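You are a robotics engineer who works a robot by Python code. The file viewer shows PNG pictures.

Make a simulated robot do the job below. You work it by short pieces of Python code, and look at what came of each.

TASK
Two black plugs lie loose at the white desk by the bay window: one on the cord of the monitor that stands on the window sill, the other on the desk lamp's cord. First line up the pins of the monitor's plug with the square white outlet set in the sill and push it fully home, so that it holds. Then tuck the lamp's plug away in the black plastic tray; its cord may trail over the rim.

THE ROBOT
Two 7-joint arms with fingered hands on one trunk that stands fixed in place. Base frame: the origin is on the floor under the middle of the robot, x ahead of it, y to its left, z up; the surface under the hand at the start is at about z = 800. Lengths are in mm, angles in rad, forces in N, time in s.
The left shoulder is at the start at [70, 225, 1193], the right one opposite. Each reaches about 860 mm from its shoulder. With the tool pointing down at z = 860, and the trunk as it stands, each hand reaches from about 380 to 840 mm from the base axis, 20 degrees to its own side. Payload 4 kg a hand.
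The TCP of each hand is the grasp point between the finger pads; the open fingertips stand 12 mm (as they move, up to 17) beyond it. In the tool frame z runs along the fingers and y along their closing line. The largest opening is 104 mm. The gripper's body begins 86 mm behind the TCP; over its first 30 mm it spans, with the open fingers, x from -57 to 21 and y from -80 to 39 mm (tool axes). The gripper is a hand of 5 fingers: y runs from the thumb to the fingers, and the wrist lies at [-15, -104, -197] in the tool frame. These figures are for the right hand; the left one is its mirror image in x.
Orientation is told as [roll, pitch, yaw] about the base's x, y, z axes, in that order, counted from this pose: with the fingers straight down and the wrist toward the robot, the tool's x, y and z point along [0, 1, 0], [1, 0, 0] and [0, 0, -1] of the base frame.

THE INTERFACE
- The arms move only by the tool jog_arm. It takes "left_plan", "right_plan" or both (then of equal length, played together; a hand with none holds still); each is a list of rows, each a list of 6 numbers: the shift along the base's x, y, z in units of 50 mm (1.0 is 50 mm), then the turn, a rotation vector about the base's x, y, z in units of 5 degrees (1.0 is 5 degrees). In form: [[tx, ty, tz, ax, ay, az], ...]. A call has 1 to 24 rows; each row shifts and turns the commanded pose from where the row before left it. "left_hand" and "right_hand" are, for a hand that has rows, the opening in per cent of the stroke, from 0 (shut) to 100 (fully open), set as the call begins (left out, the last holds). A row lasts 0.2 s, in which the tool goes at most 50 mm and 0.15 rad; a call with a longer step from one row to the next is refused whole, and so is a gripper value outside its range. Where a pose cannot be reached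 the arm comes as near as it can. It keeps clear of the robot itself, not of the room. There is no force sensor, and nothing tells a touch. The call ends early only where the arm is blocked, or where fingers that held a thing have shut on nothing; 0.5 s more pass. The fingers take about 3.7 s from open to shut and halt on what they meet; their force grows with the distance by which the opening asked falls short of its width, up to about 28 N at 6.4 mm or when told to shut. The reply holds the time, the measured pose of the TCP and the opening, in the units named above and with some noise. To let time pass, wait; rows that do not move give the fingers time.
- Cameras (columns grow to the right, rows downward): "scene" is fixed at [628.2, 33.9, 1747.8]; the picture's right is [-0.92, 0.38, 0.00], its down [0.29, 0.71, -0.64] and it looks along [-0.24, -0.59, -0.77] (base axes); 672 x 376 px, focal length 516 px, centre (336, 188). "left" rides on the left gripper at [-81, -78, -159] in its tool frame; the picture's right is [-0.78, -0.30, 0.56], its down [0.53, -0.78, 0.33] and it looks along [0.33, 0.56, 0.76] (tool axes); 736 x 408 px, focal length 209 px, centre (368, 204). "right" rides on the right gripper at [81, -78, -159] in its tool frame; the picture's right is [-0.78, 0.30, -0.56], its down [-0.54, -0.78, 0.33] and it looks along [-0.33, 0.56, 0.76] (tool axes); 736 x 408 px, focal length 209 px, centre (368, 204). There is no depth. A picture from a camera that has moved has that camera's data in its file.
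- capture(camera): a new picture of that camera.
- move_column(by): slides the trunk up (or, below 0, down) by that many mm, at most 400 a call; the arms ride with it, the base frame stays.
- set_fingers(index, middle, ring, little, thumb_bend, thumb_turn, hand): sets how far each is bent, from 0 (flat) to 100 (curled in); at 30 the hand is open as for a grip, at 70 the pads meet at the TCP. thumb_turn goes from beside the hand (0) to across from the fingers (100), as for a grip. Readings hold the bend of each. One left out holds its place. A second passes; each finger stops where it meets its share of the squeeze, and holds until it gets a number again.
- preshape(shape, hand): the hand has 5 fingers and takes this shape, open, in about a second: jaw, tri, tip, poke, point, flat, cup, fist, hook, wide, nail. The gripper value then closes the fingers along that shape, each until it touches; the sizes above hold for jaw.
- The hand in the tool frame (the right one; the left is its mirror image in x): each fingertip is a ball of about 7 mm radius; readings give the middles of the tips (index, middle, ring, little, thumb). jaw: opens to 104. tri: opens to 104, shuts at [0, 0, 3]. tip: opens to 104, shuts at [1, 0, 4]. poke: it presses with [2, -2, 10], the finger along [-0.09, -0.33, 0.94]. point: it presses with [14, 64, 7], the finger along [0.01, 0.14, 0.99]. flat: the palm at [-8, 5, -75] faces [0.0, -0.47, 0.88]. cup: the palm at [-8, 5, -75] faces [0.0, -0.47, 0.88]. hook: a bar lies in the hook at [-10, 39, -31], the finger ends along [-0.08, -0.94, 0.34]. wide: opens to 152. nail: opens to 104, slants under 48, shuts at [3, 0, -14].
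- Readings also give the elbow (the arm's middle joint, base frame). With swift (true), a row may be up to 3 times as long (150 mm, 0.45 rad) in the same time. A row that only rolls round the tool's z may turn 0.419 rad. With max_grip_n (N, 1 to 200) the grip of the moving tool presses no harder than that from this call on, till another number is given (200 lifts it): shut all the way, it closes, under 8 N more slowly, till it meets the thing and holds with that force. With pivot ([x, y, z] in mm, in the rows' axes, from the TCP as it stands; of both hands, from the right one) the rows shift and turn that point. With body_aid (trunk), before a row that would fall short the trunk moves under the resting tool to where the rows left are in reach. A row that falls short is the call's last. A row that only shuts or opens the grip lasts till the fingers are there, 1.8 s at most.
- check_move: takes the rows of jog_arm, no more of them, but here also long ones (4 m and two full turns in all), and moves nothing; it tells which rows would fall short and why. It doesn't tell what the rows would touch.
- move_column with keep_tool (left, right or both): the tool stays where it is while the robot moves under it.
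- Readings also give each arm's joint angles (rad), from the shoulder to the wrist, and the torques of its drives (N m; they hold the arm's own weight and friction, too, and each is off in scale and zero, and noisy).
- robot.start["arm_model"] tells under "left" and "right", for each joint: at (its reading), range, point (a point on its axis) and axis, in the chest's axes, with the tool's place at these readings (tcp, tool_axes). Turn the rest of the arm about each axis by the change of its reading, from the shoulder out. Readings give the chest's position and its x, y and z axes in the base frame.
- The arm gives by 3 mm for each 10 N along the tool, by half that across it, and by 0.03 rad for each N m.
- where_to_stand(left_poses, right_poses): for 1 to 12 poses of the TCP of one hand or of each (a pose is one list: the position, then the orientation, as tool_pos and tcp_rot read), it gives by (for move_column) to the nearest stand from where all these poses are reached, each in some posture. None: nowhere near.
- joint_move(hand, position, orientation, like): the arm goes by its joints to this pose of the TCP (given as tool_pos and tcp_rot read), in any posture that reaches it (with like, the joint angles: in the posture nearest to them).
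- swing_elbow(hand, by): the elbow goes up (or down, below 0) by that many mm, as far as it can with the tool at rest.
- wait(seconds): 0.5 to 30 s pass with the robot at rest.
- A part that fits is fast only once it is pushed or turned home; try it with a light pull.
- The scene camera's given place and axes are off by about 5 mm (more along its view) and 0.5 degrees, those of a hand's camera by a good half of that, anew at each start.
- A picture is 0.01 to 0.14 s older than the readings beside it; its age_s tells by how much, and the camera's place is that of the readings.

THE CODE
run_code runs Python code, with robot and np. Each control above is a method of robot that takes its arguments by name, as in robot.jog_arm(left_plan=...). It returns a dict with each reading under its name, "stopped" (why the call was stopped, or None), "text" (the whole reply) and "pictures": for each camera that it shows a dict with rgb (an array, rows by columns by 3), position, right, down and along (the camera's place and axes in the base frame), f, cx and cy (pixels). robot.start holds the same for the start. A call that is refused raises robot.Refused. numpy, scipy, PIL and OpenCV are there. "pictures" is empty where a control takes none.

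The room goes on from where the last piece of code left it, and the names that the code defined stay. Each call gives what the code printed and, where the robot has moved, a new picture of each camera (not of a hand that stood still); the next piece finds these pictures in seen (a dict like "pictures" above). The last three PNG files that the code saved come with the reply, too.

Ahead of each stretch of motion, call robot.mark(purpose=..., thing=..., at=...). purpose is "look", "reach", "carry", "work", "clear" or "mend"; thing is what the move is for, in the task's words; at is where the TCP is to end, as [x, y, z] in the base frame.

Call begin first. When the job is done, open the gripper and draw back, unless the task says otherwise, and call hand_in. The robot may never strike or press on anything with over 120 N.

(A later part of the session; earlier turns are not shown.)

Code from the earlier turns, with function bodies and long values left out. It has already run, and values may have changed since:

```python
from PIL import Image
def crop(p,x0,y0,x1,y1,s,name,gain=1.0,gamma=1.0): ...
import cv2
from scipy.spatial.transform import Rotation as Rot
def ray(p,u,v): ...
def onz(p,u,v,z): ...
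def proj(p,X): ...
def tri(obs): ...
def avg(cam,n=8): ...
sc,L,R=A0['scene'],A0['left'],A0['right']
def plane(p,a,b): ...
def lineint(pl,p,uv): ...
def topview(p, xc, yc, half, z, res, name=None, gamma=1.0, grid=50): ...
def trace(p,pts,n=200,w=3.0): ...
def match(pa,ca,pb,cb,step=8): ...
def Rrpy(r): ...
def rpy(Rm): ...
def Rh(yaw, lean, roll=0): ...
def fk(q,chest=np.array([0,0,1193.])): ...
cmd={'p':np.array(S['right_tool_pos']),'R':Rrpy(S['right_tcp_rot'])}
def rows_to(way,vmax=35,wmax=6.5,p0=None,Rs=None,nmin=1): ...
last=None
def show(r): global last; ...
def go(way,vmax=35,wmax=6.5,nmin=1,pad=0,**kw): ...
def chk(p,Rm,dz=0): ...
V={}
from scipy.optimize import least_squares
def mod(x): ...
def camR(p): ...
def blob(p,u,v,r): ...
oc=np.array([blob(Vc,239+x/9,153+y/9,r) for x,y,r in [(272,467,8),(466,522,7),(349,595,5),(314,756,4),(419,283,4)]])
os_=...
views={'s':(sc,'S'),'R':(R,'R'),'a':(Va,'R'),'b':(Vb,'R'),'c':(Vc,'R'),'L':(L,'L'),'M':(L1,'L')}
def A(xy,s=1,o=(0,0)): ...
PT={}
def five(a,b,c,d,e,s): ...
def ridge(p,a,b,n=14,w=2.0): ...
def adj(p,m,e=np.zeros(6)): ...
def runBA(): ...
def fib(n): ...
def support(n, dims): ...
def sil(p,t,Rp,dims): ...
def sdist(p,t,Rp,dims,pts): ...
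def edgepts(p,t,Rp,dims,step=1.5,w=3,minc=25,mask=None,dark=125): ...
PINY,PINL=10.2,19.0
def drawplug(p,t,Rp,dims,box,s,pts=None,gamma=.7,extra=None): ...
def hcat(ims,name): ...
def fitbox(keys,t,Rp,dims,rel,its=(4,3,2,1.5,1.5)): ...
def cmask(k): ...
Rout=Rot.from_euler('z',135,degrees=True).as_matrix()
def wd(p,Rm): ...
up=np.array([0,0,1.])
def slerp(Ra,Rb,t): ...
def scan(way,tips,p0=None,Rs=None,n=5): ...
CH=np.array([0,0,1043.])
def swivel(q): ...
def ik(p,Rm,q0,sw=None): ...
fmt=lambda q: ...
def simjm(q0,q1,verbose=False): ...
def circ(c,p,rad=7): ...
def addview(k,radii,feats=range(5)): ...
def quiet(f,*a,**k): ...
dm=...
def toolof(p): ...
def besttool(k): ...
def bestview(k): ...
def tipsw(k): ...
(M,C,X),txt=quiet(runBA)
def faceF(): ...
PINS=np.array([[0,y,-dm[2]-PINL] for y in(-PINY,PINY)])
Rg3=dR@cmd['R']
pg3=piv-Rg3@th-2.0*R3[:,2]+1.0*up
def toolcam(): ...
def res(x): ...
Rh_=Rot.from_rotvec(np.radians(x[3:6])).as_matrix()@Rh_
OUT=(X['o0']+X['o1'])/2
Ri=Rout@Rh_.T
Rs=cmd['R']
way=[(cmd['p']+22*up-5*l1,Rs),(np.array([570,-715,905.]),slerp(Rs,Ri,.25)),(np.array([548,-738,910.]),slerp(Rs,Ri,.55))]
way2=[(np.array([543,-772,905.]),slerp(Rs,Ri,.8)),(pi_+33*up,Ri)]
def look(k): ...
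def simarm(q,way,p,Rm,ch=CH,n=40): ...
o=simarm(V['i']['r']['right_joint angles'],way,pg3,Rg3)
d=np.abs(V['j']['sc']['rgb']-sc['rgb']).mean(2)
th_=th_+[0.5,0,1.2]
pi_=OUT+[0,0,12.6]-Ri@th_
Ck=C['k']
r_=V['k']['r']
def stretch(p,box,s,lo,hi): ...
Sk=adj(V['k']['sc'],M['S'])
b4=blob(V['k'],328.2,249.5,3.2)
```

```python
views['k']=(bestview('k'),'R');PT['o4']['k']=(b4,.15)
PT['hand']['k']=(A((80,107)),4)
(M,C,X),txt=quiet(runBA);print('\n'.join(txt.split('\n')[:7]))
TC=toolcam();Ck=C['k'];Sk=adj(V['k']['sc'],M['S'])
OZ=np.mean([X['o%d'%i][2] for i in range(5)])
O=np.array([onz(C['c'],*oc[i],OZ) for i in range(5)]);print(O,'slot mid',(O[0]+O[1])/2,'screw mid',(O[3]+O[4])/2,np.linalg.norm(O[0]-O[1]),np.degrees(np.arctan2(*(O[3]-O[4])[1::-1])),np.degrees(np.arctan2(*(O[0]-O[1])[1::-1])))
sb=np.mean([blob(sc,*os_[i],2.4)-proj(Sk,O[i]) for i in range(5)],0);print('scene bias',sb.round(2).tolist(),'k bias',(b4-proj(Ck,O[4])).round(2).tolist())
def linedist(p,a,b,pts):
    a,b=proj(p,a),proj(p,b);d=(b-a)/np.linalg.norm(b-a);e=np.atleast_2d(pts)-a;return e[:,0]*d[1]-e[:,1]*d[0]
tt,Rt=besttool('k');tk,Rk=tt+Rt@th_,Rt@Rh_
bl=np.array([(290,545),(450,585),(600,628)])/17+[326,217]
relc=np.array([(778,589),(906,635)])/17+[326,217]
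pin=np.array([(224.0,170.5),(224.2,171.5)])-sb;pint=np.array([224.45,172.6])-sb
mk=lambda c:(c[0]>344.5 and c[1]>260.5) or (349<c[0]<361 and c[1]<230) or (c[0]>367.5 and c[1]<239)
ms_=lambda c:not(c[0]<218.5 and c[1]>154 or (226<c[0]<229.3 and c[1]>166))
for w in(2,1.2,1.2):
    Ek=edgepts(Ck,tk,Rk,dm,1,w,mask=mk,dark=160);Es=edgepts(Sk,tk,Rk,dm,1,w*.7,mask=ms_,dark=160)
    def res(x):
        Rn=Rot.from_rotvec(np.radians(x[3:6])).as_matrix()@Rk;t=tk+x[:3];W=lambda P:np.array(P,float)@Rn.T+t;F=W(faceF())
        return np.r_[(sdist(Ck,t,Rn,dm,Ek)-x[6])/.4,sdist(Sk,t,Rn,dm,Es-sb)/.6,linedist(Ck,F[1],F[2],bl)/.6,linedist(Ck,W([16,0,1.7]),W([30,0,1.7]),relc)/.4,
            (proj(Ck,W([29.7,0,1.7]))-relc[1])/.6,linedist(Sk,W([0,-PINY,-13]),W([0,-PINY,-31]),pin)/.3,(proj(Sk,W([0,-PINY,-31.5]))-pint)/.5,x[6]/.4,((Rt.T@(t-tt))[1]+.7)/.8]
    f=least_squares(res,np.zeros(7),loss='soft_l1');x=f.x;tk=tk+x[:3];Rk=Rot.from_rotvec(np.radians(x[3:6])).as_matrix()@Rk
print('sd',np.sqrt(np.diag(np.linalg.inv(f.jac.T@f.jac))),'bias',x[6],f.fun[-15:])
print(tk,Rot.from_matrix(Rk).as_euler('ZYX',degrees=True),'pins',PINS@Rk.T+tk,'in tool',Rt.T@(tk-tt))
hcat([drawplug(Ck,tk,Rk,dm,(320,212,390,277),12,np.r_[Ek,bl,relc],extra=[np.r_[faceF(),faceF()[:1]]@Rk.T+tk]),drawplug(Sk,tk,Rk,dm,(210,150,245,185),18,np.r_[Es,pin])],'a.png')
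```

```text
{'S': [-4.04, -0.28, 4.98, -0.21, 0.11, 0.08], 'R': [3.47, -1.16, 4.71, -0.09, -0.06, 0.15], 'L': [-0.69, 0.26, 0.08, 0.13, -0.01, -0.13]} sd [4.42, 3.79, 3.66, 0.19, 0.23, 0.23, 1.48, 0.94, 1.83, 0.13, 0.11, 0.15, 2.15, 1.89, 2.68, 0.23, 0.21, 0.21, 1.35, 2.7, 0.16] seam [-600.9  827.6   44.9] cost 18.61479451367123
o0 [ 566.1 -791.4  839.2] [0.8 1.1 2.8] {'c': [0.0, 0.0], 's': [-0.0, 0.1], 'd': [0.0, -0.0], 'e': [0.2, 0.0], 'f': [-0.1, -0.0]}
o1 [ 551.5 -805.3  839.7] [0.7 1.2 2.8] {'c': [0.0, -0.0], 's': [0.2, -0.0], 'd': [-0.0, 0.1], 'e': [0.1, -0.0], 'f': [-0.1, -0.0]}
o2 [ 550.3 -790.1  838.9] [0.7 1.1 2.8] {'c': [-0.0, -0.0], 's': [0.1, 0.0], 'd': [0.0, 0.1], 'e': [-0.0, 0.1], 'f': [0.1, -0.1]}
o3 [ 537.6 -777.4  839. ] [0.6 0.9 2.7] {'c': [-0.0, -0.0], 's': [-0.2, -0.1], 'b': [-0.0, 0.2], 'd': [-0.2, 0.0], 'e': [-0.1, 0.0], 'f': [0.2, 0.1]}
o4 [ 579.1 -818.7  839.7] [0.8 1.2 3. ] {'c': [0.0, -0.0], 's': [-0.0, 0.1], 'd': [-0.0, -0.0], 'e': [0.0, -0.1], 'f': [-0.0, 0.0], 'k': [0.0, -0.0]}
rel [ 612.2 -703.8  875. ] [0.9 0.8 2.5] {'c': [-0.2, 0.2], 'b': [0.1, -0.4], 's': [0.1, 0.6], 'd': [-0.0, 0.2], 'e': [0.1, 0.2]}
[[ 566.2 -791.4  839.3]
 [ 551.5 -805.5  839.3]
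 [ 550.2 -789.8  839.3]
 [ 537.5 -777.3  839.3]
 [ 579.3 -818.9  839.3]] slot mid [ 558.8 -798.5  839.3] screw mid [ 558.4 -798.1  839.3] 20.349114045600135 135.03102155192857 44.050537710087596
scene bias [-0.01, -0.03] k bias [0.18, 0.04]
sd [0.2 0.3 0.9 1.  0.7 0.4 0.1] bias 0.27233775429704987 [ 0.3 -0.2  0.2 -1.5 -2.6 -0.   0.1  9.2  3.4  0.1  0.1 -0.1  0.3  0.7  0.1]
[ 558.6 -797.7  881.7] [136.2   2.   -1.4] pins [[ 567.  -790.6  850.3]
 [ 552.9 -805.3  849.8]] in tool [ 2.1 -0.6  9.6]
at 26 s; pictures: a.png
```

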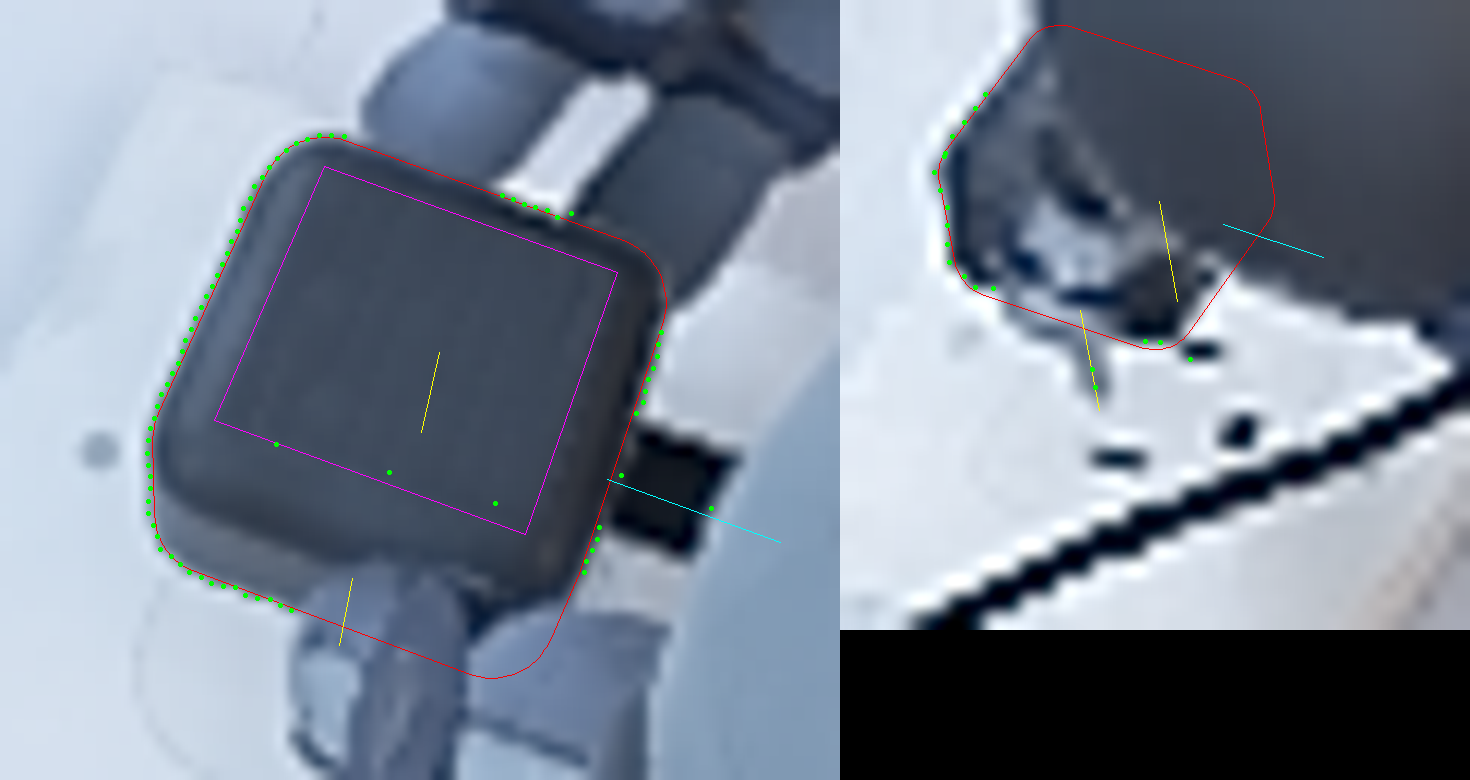

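```python
OUT=np.array([558.55,-798.25,OZ])
def moveplug(tk,Rk,tipgoal,Rgoal):
    dR=Rgoal@Rk.T;tip=PINS.mean(0)@Rk.T+tk
    return tipgoal+dR@(cmd['p']-tip),dR@cmd['R']
th_,Rh_=Rt.T@(tk-tt),Rt.T@Rk
p1,R1=moveplug(tk,Rk,OUT+3*up,slerp(Rk,Rout,.85));print(p1,wd(p1,R1))
r=go([(p1,R1)],nmin=3)
look('l')
def handfit(k,usepin=None):
    tt,Rt=besttool(k);c=adj(bestview(k),M['R']);pr=proj(c,O[4]);b=blob(V[k],*pr,3.4)
    d=O[4]-onz(c,*b,OZ);d=d+(X['o4']-O[4])*[1,1,0];c['position']=c['position']+d;tt=tt+d;print('screw',b,'shift',d.round(2).tolist())
    t,Rp=tt+Rt@th_,Rt@Rh_;t0,R0_=t.copy(),Rp.copy()
    for w in(2,1.2):
        Ek=edgepts(c,t,Rp,dm,1,w,mask=mk,dark=160)
        def res(x):
            Rn=Rot.from_rotvec(np.radians(x[3:6])).as_matrix()@R0_
            return np.r_[(sdist(c,t0+x[:3],Rn,dm,Ek)-.27)/.4,x[:3]/1,x[3:]/2]
        x=least_squares(res,np.zeros(6),loss='soft_l1').x;t=t0+x[:3];Rp=Rot.from_rotvec(np.radians(x[3:6])).as_matrix()@R0_
    print('change in hand',x,'plug',t,Rot.from_matrix(Rp).as_euler('ZYX',degrees=True),'tip - outlet',(PINS.mean(0)@Rp.T+t-OUT).round(2).tolist())
    s_=adj(V[k]['sc'],M['S'])
    drawplug(c,t,Rp,dm,(315,207,396,287),12,Ek).save('a.png');drawplug(s_,t,Rp,dm,(210,150,245,185),26,gamma=1.2).save('c.png')
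    return t,Rp
tl_,Rl_=handfit('l')
print(np.asarray(V['l']['sc']['rgb']).mean(2)[168:179,219:231].round().astype(int))
```

```text
[ 552.8 -794.5  882.2] 638.2720672110776
t 26.9 stopped None pos [552.5, -793.8, 882.3] rot [0.491, 0.019, -2.34] gap 19.9
 err [-0.3  0.7  0.1] [-0.37, -0.13, -0.13] chest [0.9, -0.6, 1041.5] elbow [311.9, -445.4, 1009.7]
 bend [60.0, 61.0, 100.0, 100.0, 59.0, 100.0] tips [[10.2, 20.0, 3.8], [-8.7, 19.1, 4.1], [-25.3, -3.5, -64.8], [-37.1, -4.4, -71.4], [-0.5, -20.5, 2.9]]
 q [1.349, 0.737, 0.021, 0.37, -0.541, -1.386, 1.801] tau [11.74, 3.51, 0.3, 7.08, -1.19, 0.55, 0.21]
scene box 195 132
screw [325.8 248.5] shift [-0.07, 0.33, 0.0]
change in hand [ 0.1  0.1  0.3 -0.7  0.5  0.2] plug [ 557.7 -797.4  875.7] [135.3   0.8   0.6] tip - outlet [-0.77, 0.34, 4.74]
[[251 100 118 103  17  19  22  62  43 104 107  81]
 [237  23 109 171  86  63  41  43  10   8   6  66]
 [233 230 110  34  44 104 109 132  19  10 143 203]
 [215 220 239 231 181 117  88 249 242 205 207 198]
 [202 211 209 219 237 134  64 195 204 193 186 192]
 [209 215 213 212 226 181  40 208 202 193 187 204]
 [215 211 209 214 199 221 234 235 209 195 186 208]
 [215 211 210 216 178  37  12  31 174 197 185 189]
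 [212 211 201 211 217 233 238 164 207 201 200 190]
 [216 211 208 210 211 204 205 203 203 212 225 246]
 [210 205 207 211 208 204 211 219 238 199 138  15]]
at 27 s; pictures: scene, right, a.png, c.png
```

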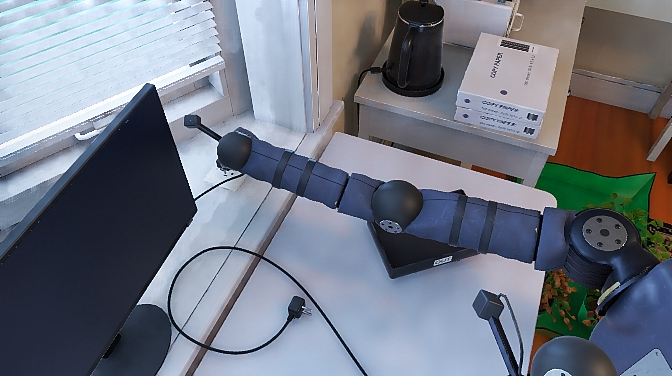

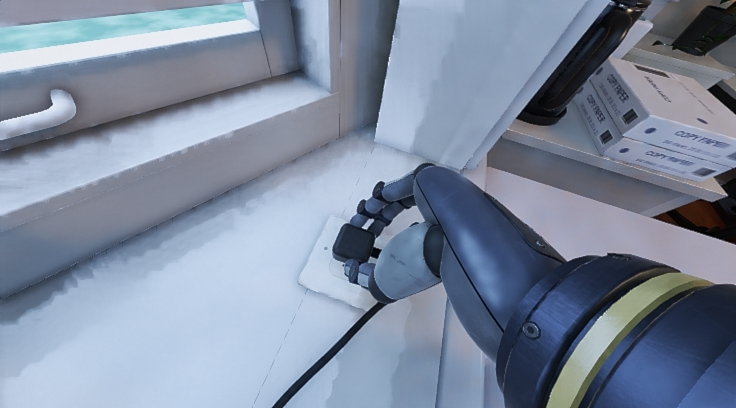

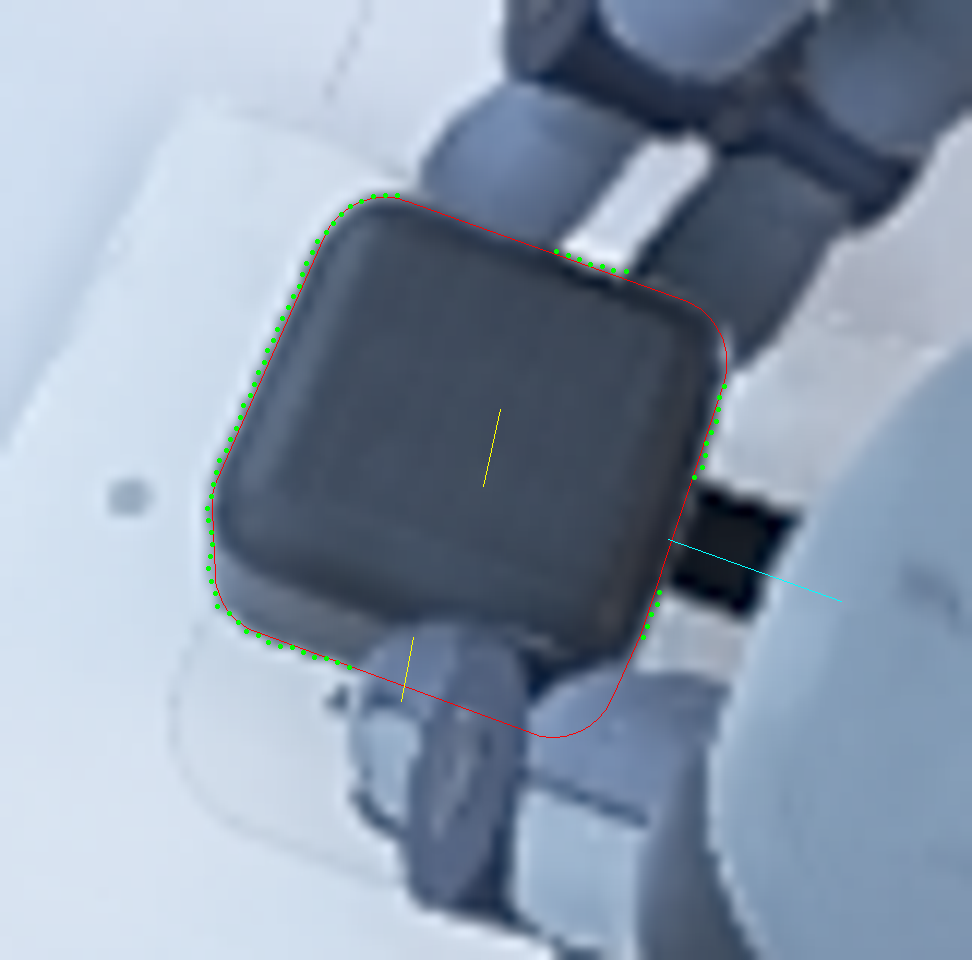

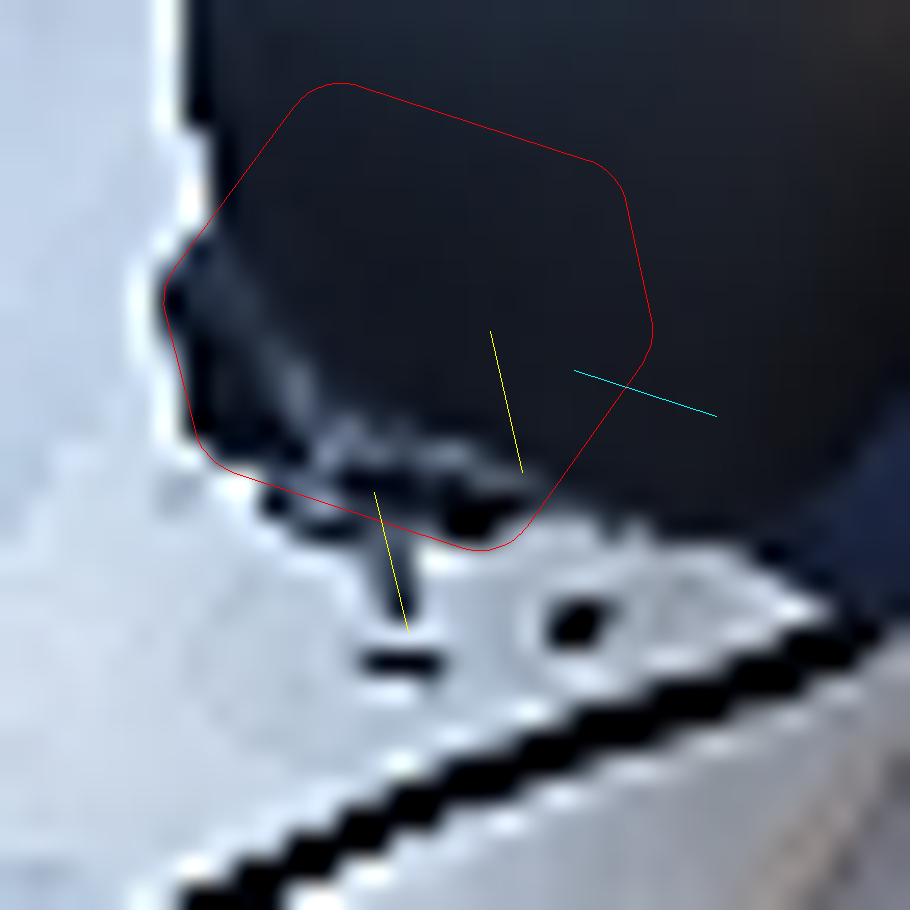

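```python
robot.mark(purpose="work",thing="the monitor's plug, into the outlet",at=[float(a) for a in cmd['p']+[.7,-.3,-24]])
p=cmd['p']+[.65,-.3,0]
r=go([(p-2*up,cmd['R']),(p-11*up,cmd['R'])],vmax=2.3)
look('m');tm2,Rm2=handfit('m')
```

```text
t 28.5 stopped None pos [552.5, -794.5, 874.3] rot [0.493, 0.019, -2.335] gap 20.1
 err [-0.9  0.3  3.1] [-0.45, -0.22, 0.16] chest [0.6, -0.7, 1041.6] elbow [312.0, -445.5, 1004.6]
 bend [60.0, 61.0, 100.0, 100.0, 59.0, 100.0] tips [[8.0, 19.5, 5.2], [-8.7, 19.1, 4.1], [-25.3, -3.5, -64.8], [-37.1, -4.4, -71.4], [-0.5, -20.6, 2.9]]
 q [1.328, 0.735, 0.026, 0.372, -0.536, -1.37, 1.813] tau [11.02, 2.31, 0.85, 6.28, -0.46, 0.11, 0.02]
scene box 196 134
screw [325.5 245.5] shift [-0.78, 0.51, 0.0]
change in hand [-0.1  0.2  0.2  0.1 -0.6 -1.6] plug [ 557.5 -797.3  866.9] [133.8   1.2  -0.7] tip - outlet [-0.31, 0.8, -4.06]
at 28 s; pictures: scene, right, a.png, c.png
```

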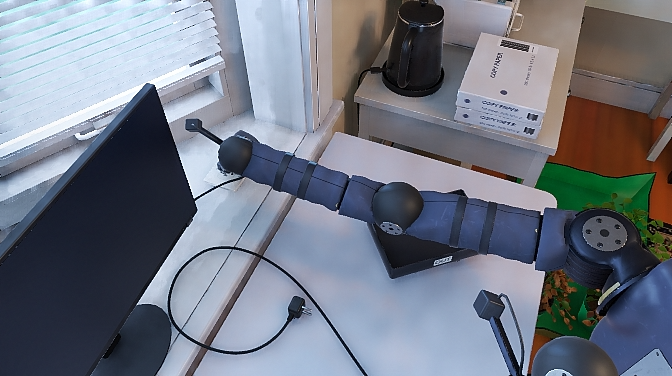

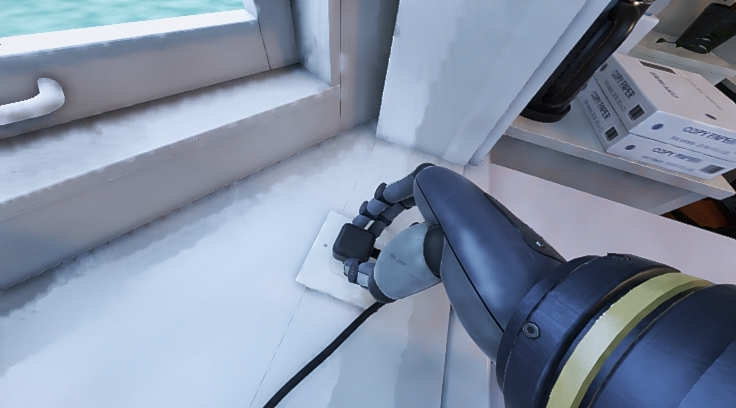

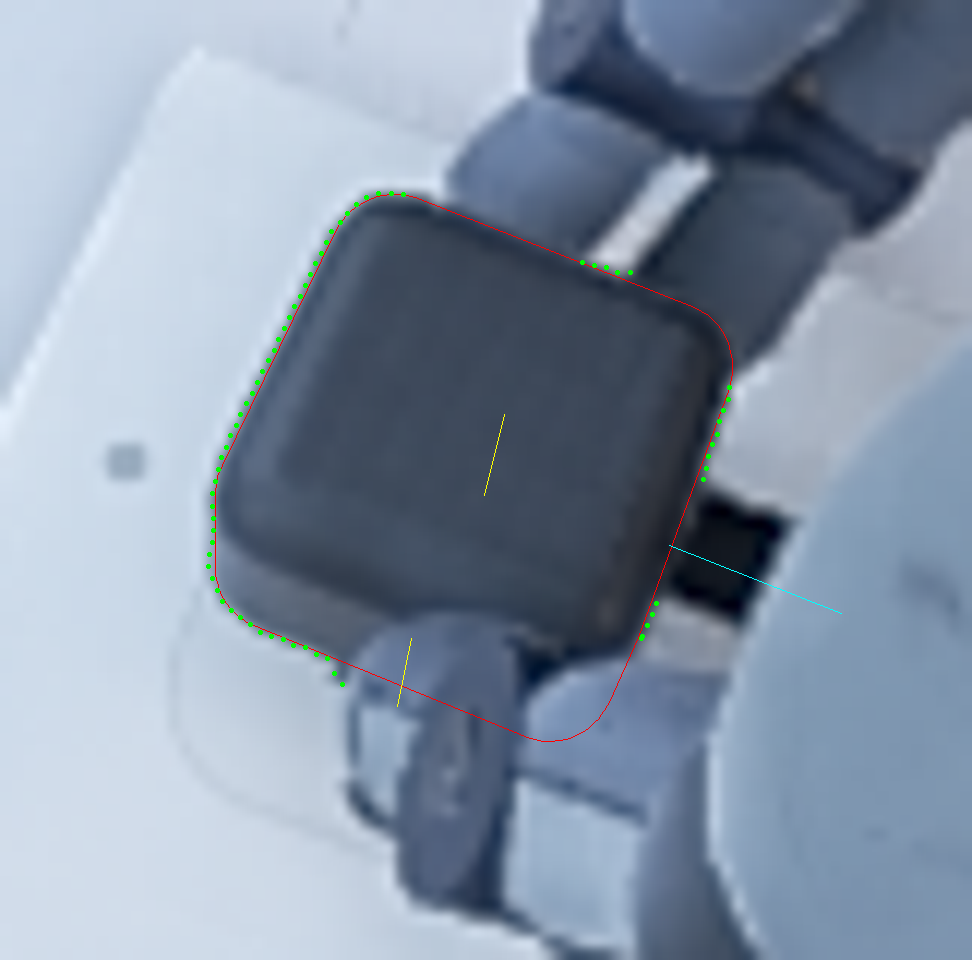

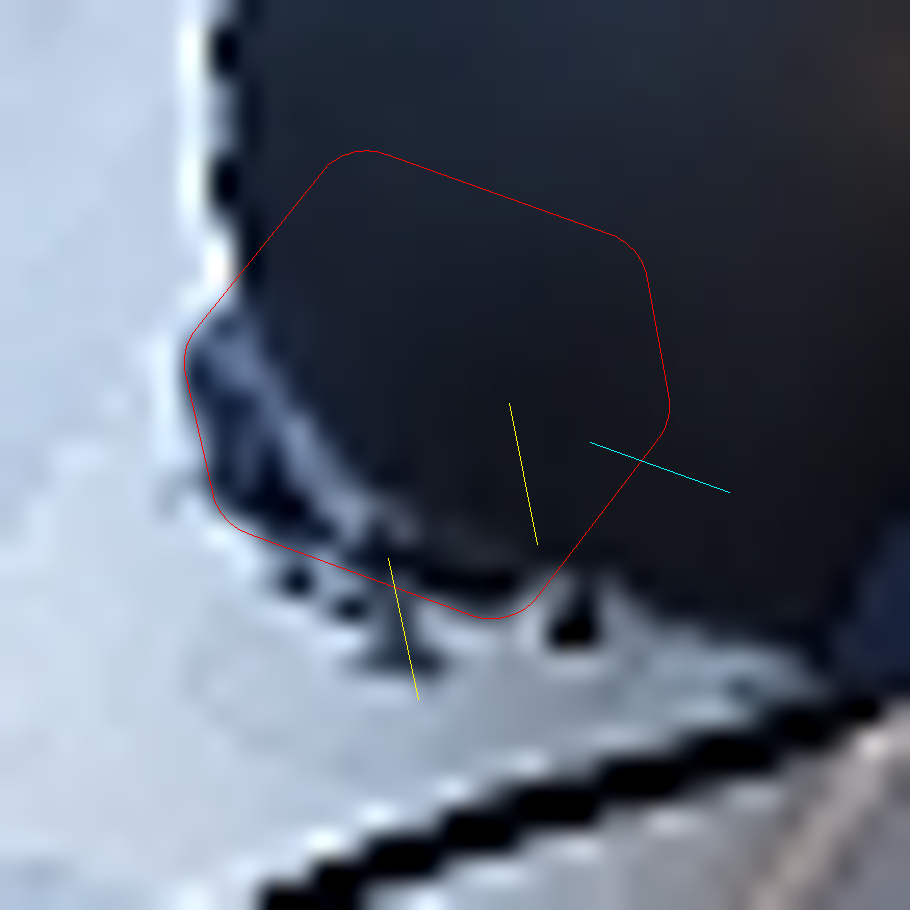

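```python
r=go([(cmd['p']-5*up,cmd['R'])],vmax=1.7)
look('n');tm2,Rm2=handfit('n')
```

```text
t 29.3 stopped None pos [552.4, -793.8, 871.2] rot [0.494, 0.021, -2.337] gap 20.1
 err [-1.  1.  5.] [-0.4, -0.34, 0.04] chest [-1.4, 1.2, 1041.8] elbow [311.6, -446.3, 1009.7]
 bend [60.0, 61.0, 100.0, 100.0, 59.0, 100.0] tips [[8.0, 19.5, 5.2], [-8.7, 19.1, 4.1], [-25.3, -3.5, -64.8], [-37.1, -4.4, -71.4], [-0.4, -21.0, 2.4]]
 q [1.346, 0.735, 0.019, 0.332, -0.543, -1.349, 1.827] tau [10.06, 1.39, 0.75, 5.28, -0.27, 0.22, 0.08]
scene box 196 135
screw [325.9 244.7] shift [-0.18, 0.48, 0.0]
change in hand [-0.6  0.5 -0.   1.3  0.4 -0.6] plug [ 557.5 -797.6  863.2] [134.6  -0.4  -0.9] tip - outlet [-0.87, 1.15, -7.73]
at 29 s; pictures: scene, a.png, c.png
```

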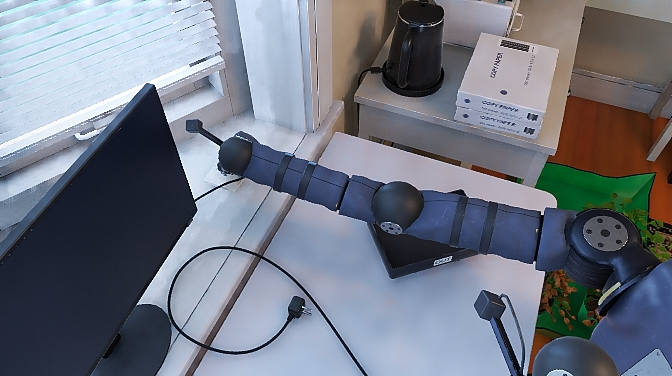

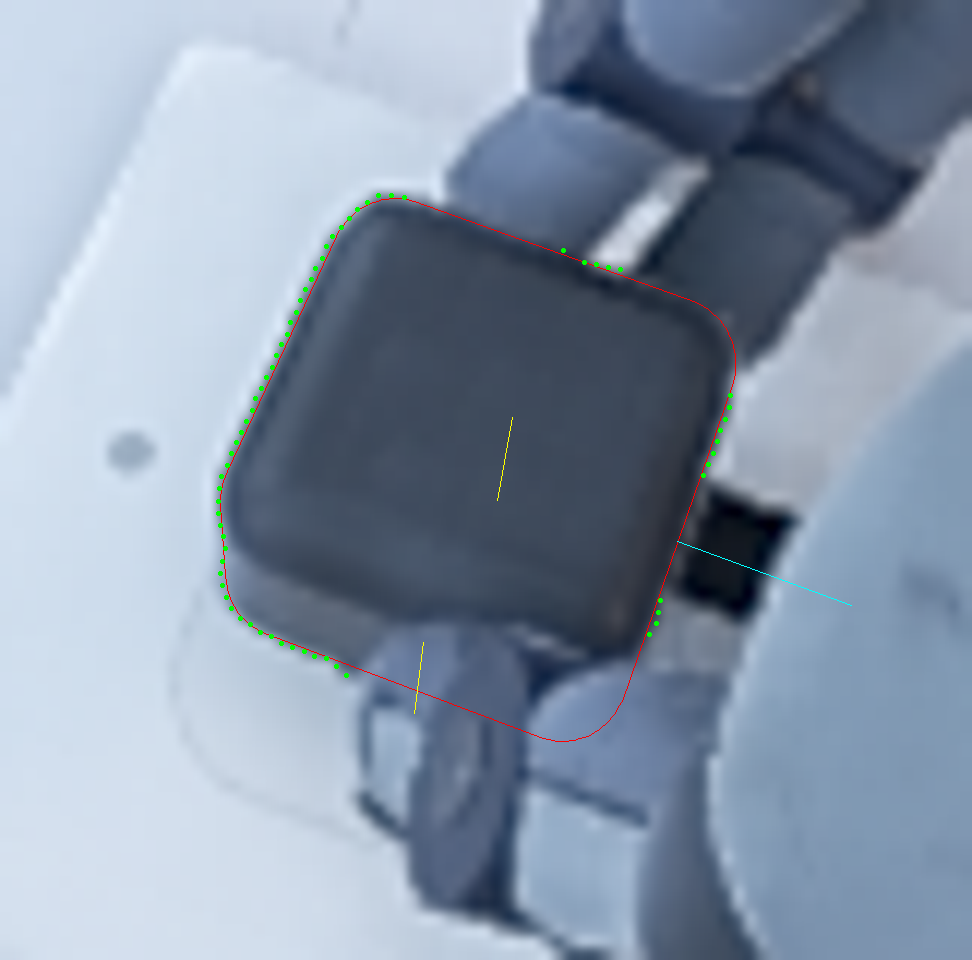

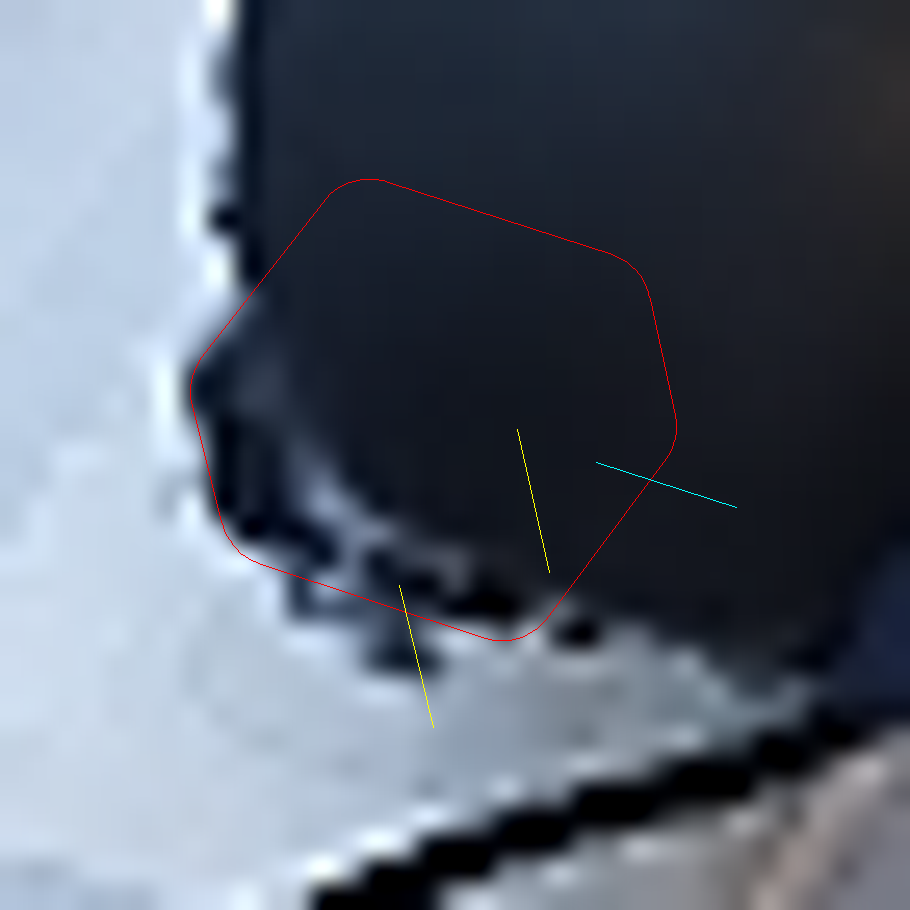

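```python
r=go([(cmd['p']-12*up,cmd['R'])],vmax=2.4)
look('o');tm2,Rm2=handfit('o')
print('finger heights over plate',tipsw('o')[[0,1,4],2]-7-OZ)
```

```text
t 30.5 stopped None pos [553.1, -795.0, 863.5] rot [0.502, 0.021, -2.336] gap 20.1
 err [-0.3 -0.2  9.3] [-0.72, -0.67, 0.09] chest [-1.4, 1.4, 1042.3] elbow [312.5, -448.0, 1001.1]
 bend [60.0, 61.0, 100.0, 100.0, 59.0, 100.0] tips [[8.0, 19.5, 5.2], [-8.7, 19.1, 4.1], [-25.3, -3.5, -64.8], [-37.1, -4.4, -71.4], [-0.4, -21.0, 2.4]]
 q [1.319, 0.735, 0.026, 0.344, -0.536, -1.339, 1.838] tau [6.84, 1.72, 1.81, 1.78, 0.86, -0.55, -0.24]
scene box 196 137
screw [325.9 242.4] shift [-0.86, 1.01, 0.0]
change in hand [-0.6  0.3  0.   1.5  0.5 -0.4] plug [ 557.5 -798.1  855.8] [134.9  -0.1  -1. ] tip - outlet [-0.66, 0.53, -15.18]
finger heights over plate [15.8  8.7 15. ]
at 31 s; pictures: scene, right, a.png, c.png
```

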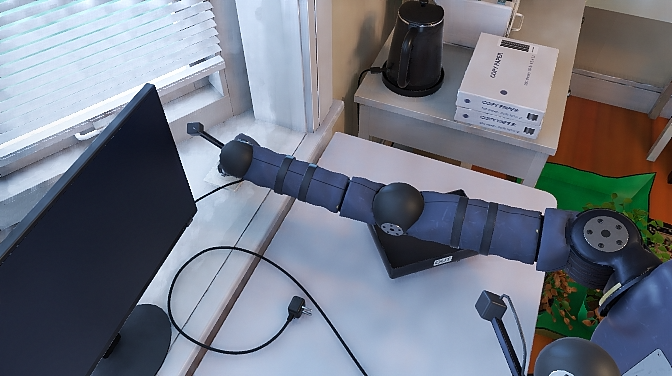

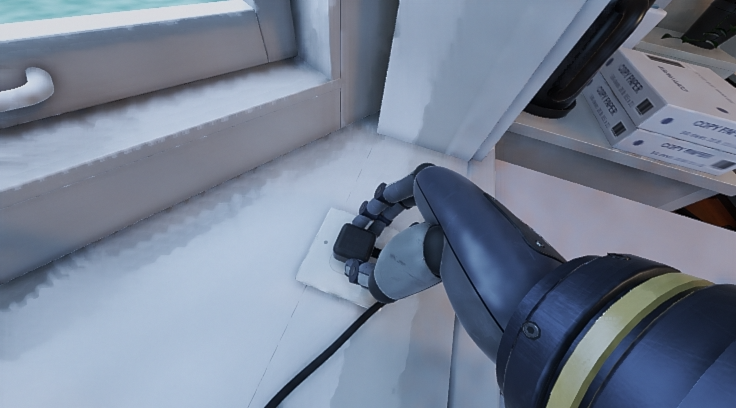

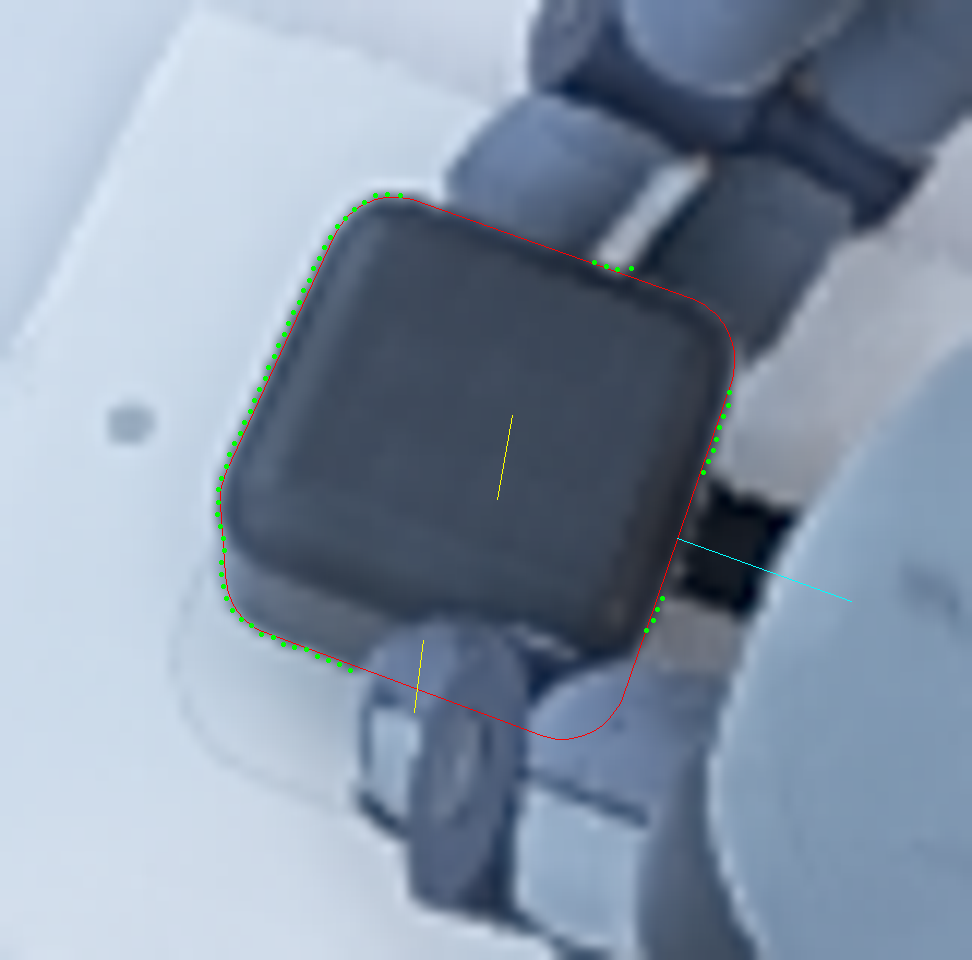

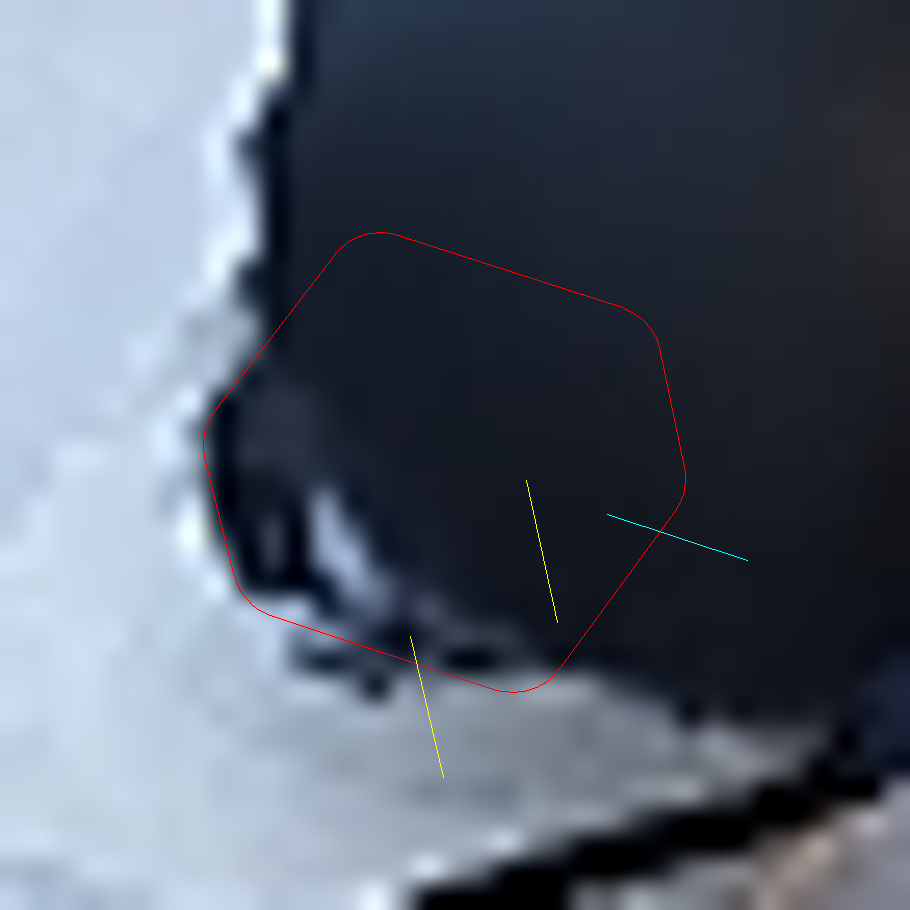

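```python
r=go([(cmd['p']-8*up,Rot.from_rotvec(np.radians([.4,.4,0])).as_matrix()@cmd['R'])],vmax=2)
look('p');tm2,Rm2=handfit('p')
print('finger heights over plate',tipsw('p')[[0,1,4],2]-7-OZ)
def force(k,k0='l'):
    q=np.array(V[k]['r']['right_joint angles']);f0=fk(q,CH)[0];J=np.array([(fk(q+np.eye(7)[i]*1e-5,CH)[0]-f0)/1e-5/1000 for i in range(7)])
    d=np.array(V[k]['r']['right_joint torques'])-V[k0]['r']['right_joint torques']
    return -np.linalg.lstsq(J,d,rcond=None)[0]
for k in 'mnop':print(k,force(k),besttool(k)[0])
```

```text
t 31.8 stopped None pos [552.8, -794.8, 858.9] rot [0.49, 0.02, -2.335] gap 19.7
 err [-0.6 -0.  12.7] [-0.68, -0.53, 0.16] chest [-1.3, 2.0, 1043.0] elbow [314.0, -445.1, 1017.5]
 bend [60.0, 61.0, 100.0, 100.0, 59.0, 100.0] tips [[8.0, 19.5, 5.2], [-8.7, 19.1, 4.1], [-25.3, -3.5, -64.8], [-37.1, -4.4, -71.4], [-0.4, -21.0, 2.4]]
 q [1.396, 0.731, -0.002, 0.209, -0.565, -1.281, 1.869] tau [6.04, 0.27, 1.89, 0.86, 1.11, -0.4, -0.2]
scene box 196 139
screw [325.9 240.4] shift [-1.04, 0.39, 0.0]
change in hand [-0.6 -0.  -0.5  2.2  0.4 -0.2] plug [ 557.7 -799.2  849.4] [135.2  -1.2  -1.6] tip - outlet [-0.69, 0.17, -21.53]
finger heights over plate [9.9 3.  9.2]
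m [ 0.3 -2.4  1.6] [ 553.2 -794.1  874.2]
n [-1.1 -2.   4.1] [ 553.1 -794.7  870.7]
o [ 0.5 -1.4 11.3] [ 553.8 -795.5  863.2]
p [-0.9 -3.  13.3] [ 554.2 -795.7  857.4]
at 32 s; pictures: scene, right, a.png, c.png
```

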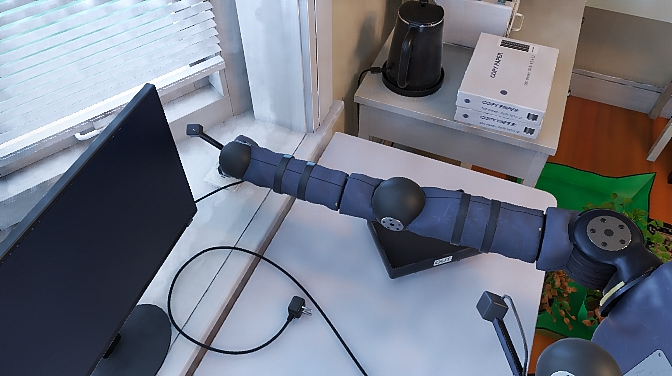

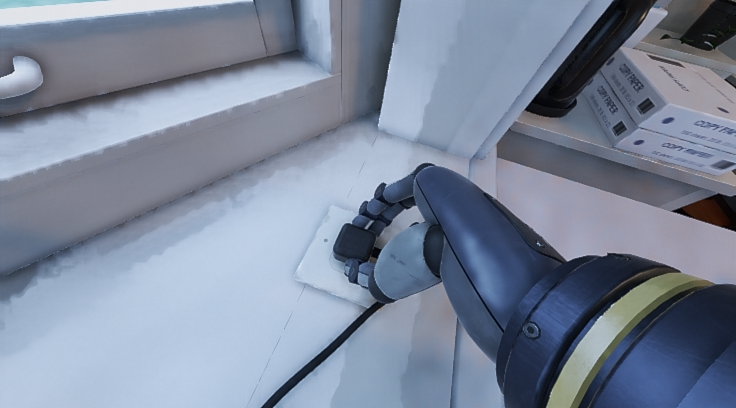

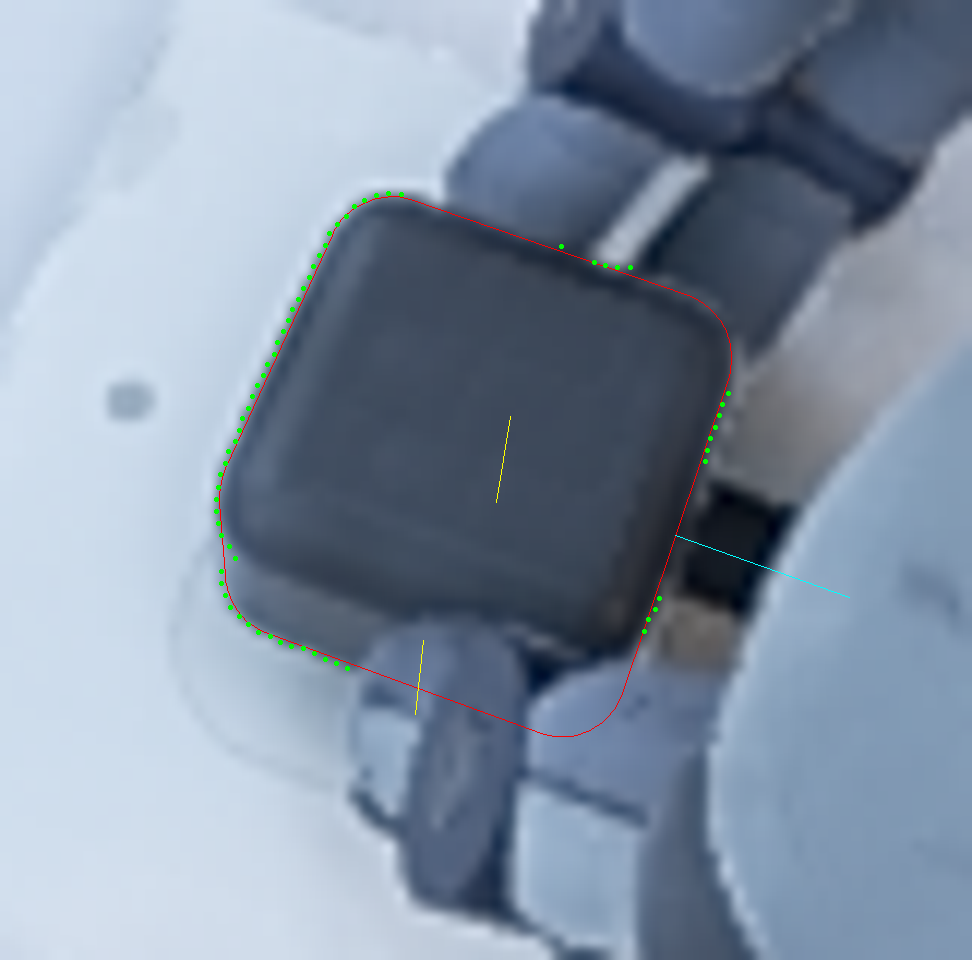

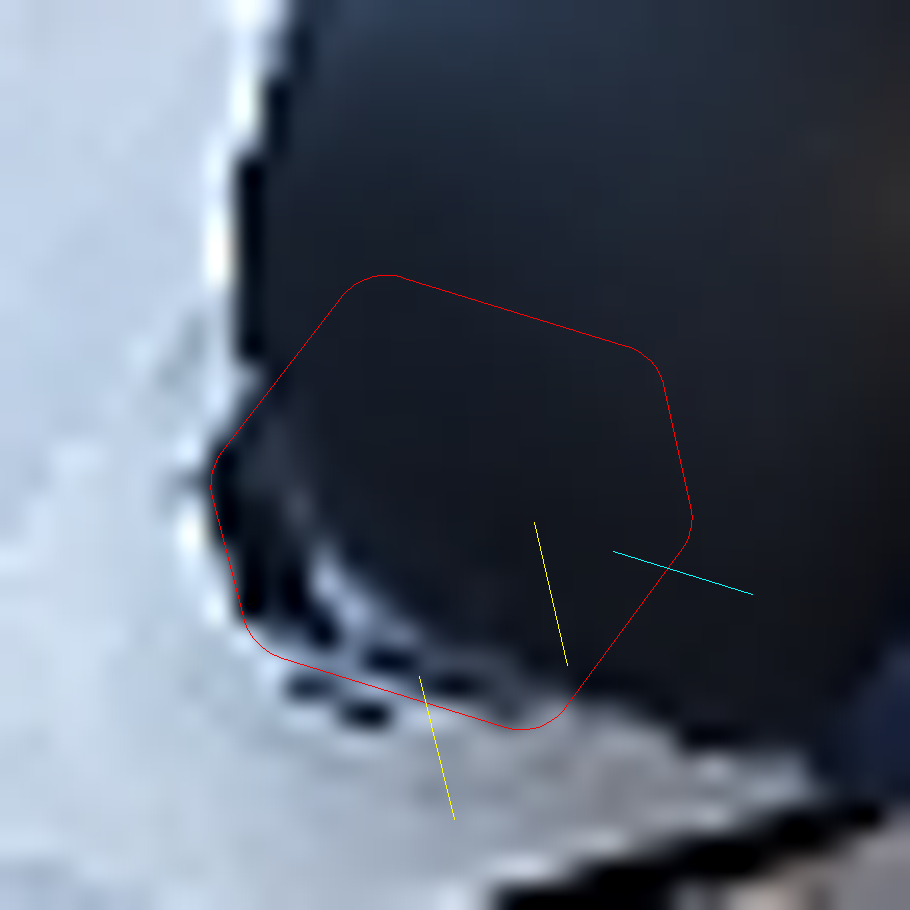

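```python
r=go([(cmd['p']-8*up,Rot.from_rotvec(np.radians([-.4,-.4,0])).as_matrix()@cmd['R'])],vmax=2)
look('q');tm2,Rm2=handfit('q')
print('finger heights over plate',tipsw('q')[[0,1,4],2]-7-OZ)
for k in 'opq':print(k,force(k),besttool(k)[0],toolof(V[k])[0],V[k]['r']['right_tool_pos'],blob(V[k],326,241,3.6).round(2).tolist())
```

```text
t 32.8 stopped None pos [554.4, -794.3, 856.9] rot [0.507, 0.02, -2.34] gap 20.5
 err [ 1.   0.5 18.7] [-0.96, -0.83, -0.15] chest [-2.6, 3.4, 1043.2] elbow [312.4, -446.6, 1015.7]
 bend [60.0, 61.0, 100.0, 100.0, 59.0, 100.0] tips [[8.0, 19.5, 5.2], [-8.7, 19.1, 4.1], [-25.3, -3.5, -64.8], [-37.1, -4.4, -71.4], [-0.4, -21.0, 2.4]]
 q [1.379, 0.731, 0.002, 0.222, -0.562, -1.272, 1.881] tau [1.97, 0.72, 3.04, -3.59, 2.51, -1.11, -0.5]
scene box 196 139
screw [326.1 240.3] shift [-1.89, 0.53, 0.0]
change in hand [-0.6 -0.1 -0.7  2.3  0.7 -0.2] plug [ 557.9 -799.7  847.3] [134.9  -0.6  -1.4] tip - outlet [-0.35, -0.65, -23.68]
finger heights over plate [8.  0.9 7.2]
o [ 0.5 -1.4 11.3] [ 553.8 -795.5  863.2] [ 554.4 -795.3  864.3] [553.1, -795.0, 863.5] [325.88, 242.37]
p [-0.9 -3.  13.3] [ 554.2 -795.7  857.4] [ 554.3 -795.9  859.2] [552.8, -794.8, 858.9] [325.85, 240.45]
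q [ 0.2 -1.8 22.5] [ 555.1 -796.1  855.3] [ 553.9 -795.7  857.8] [554.4, -794.3, 856.9] [326.12, 240.27]
at 33 s; pictures: scene, a.png, c.png
```

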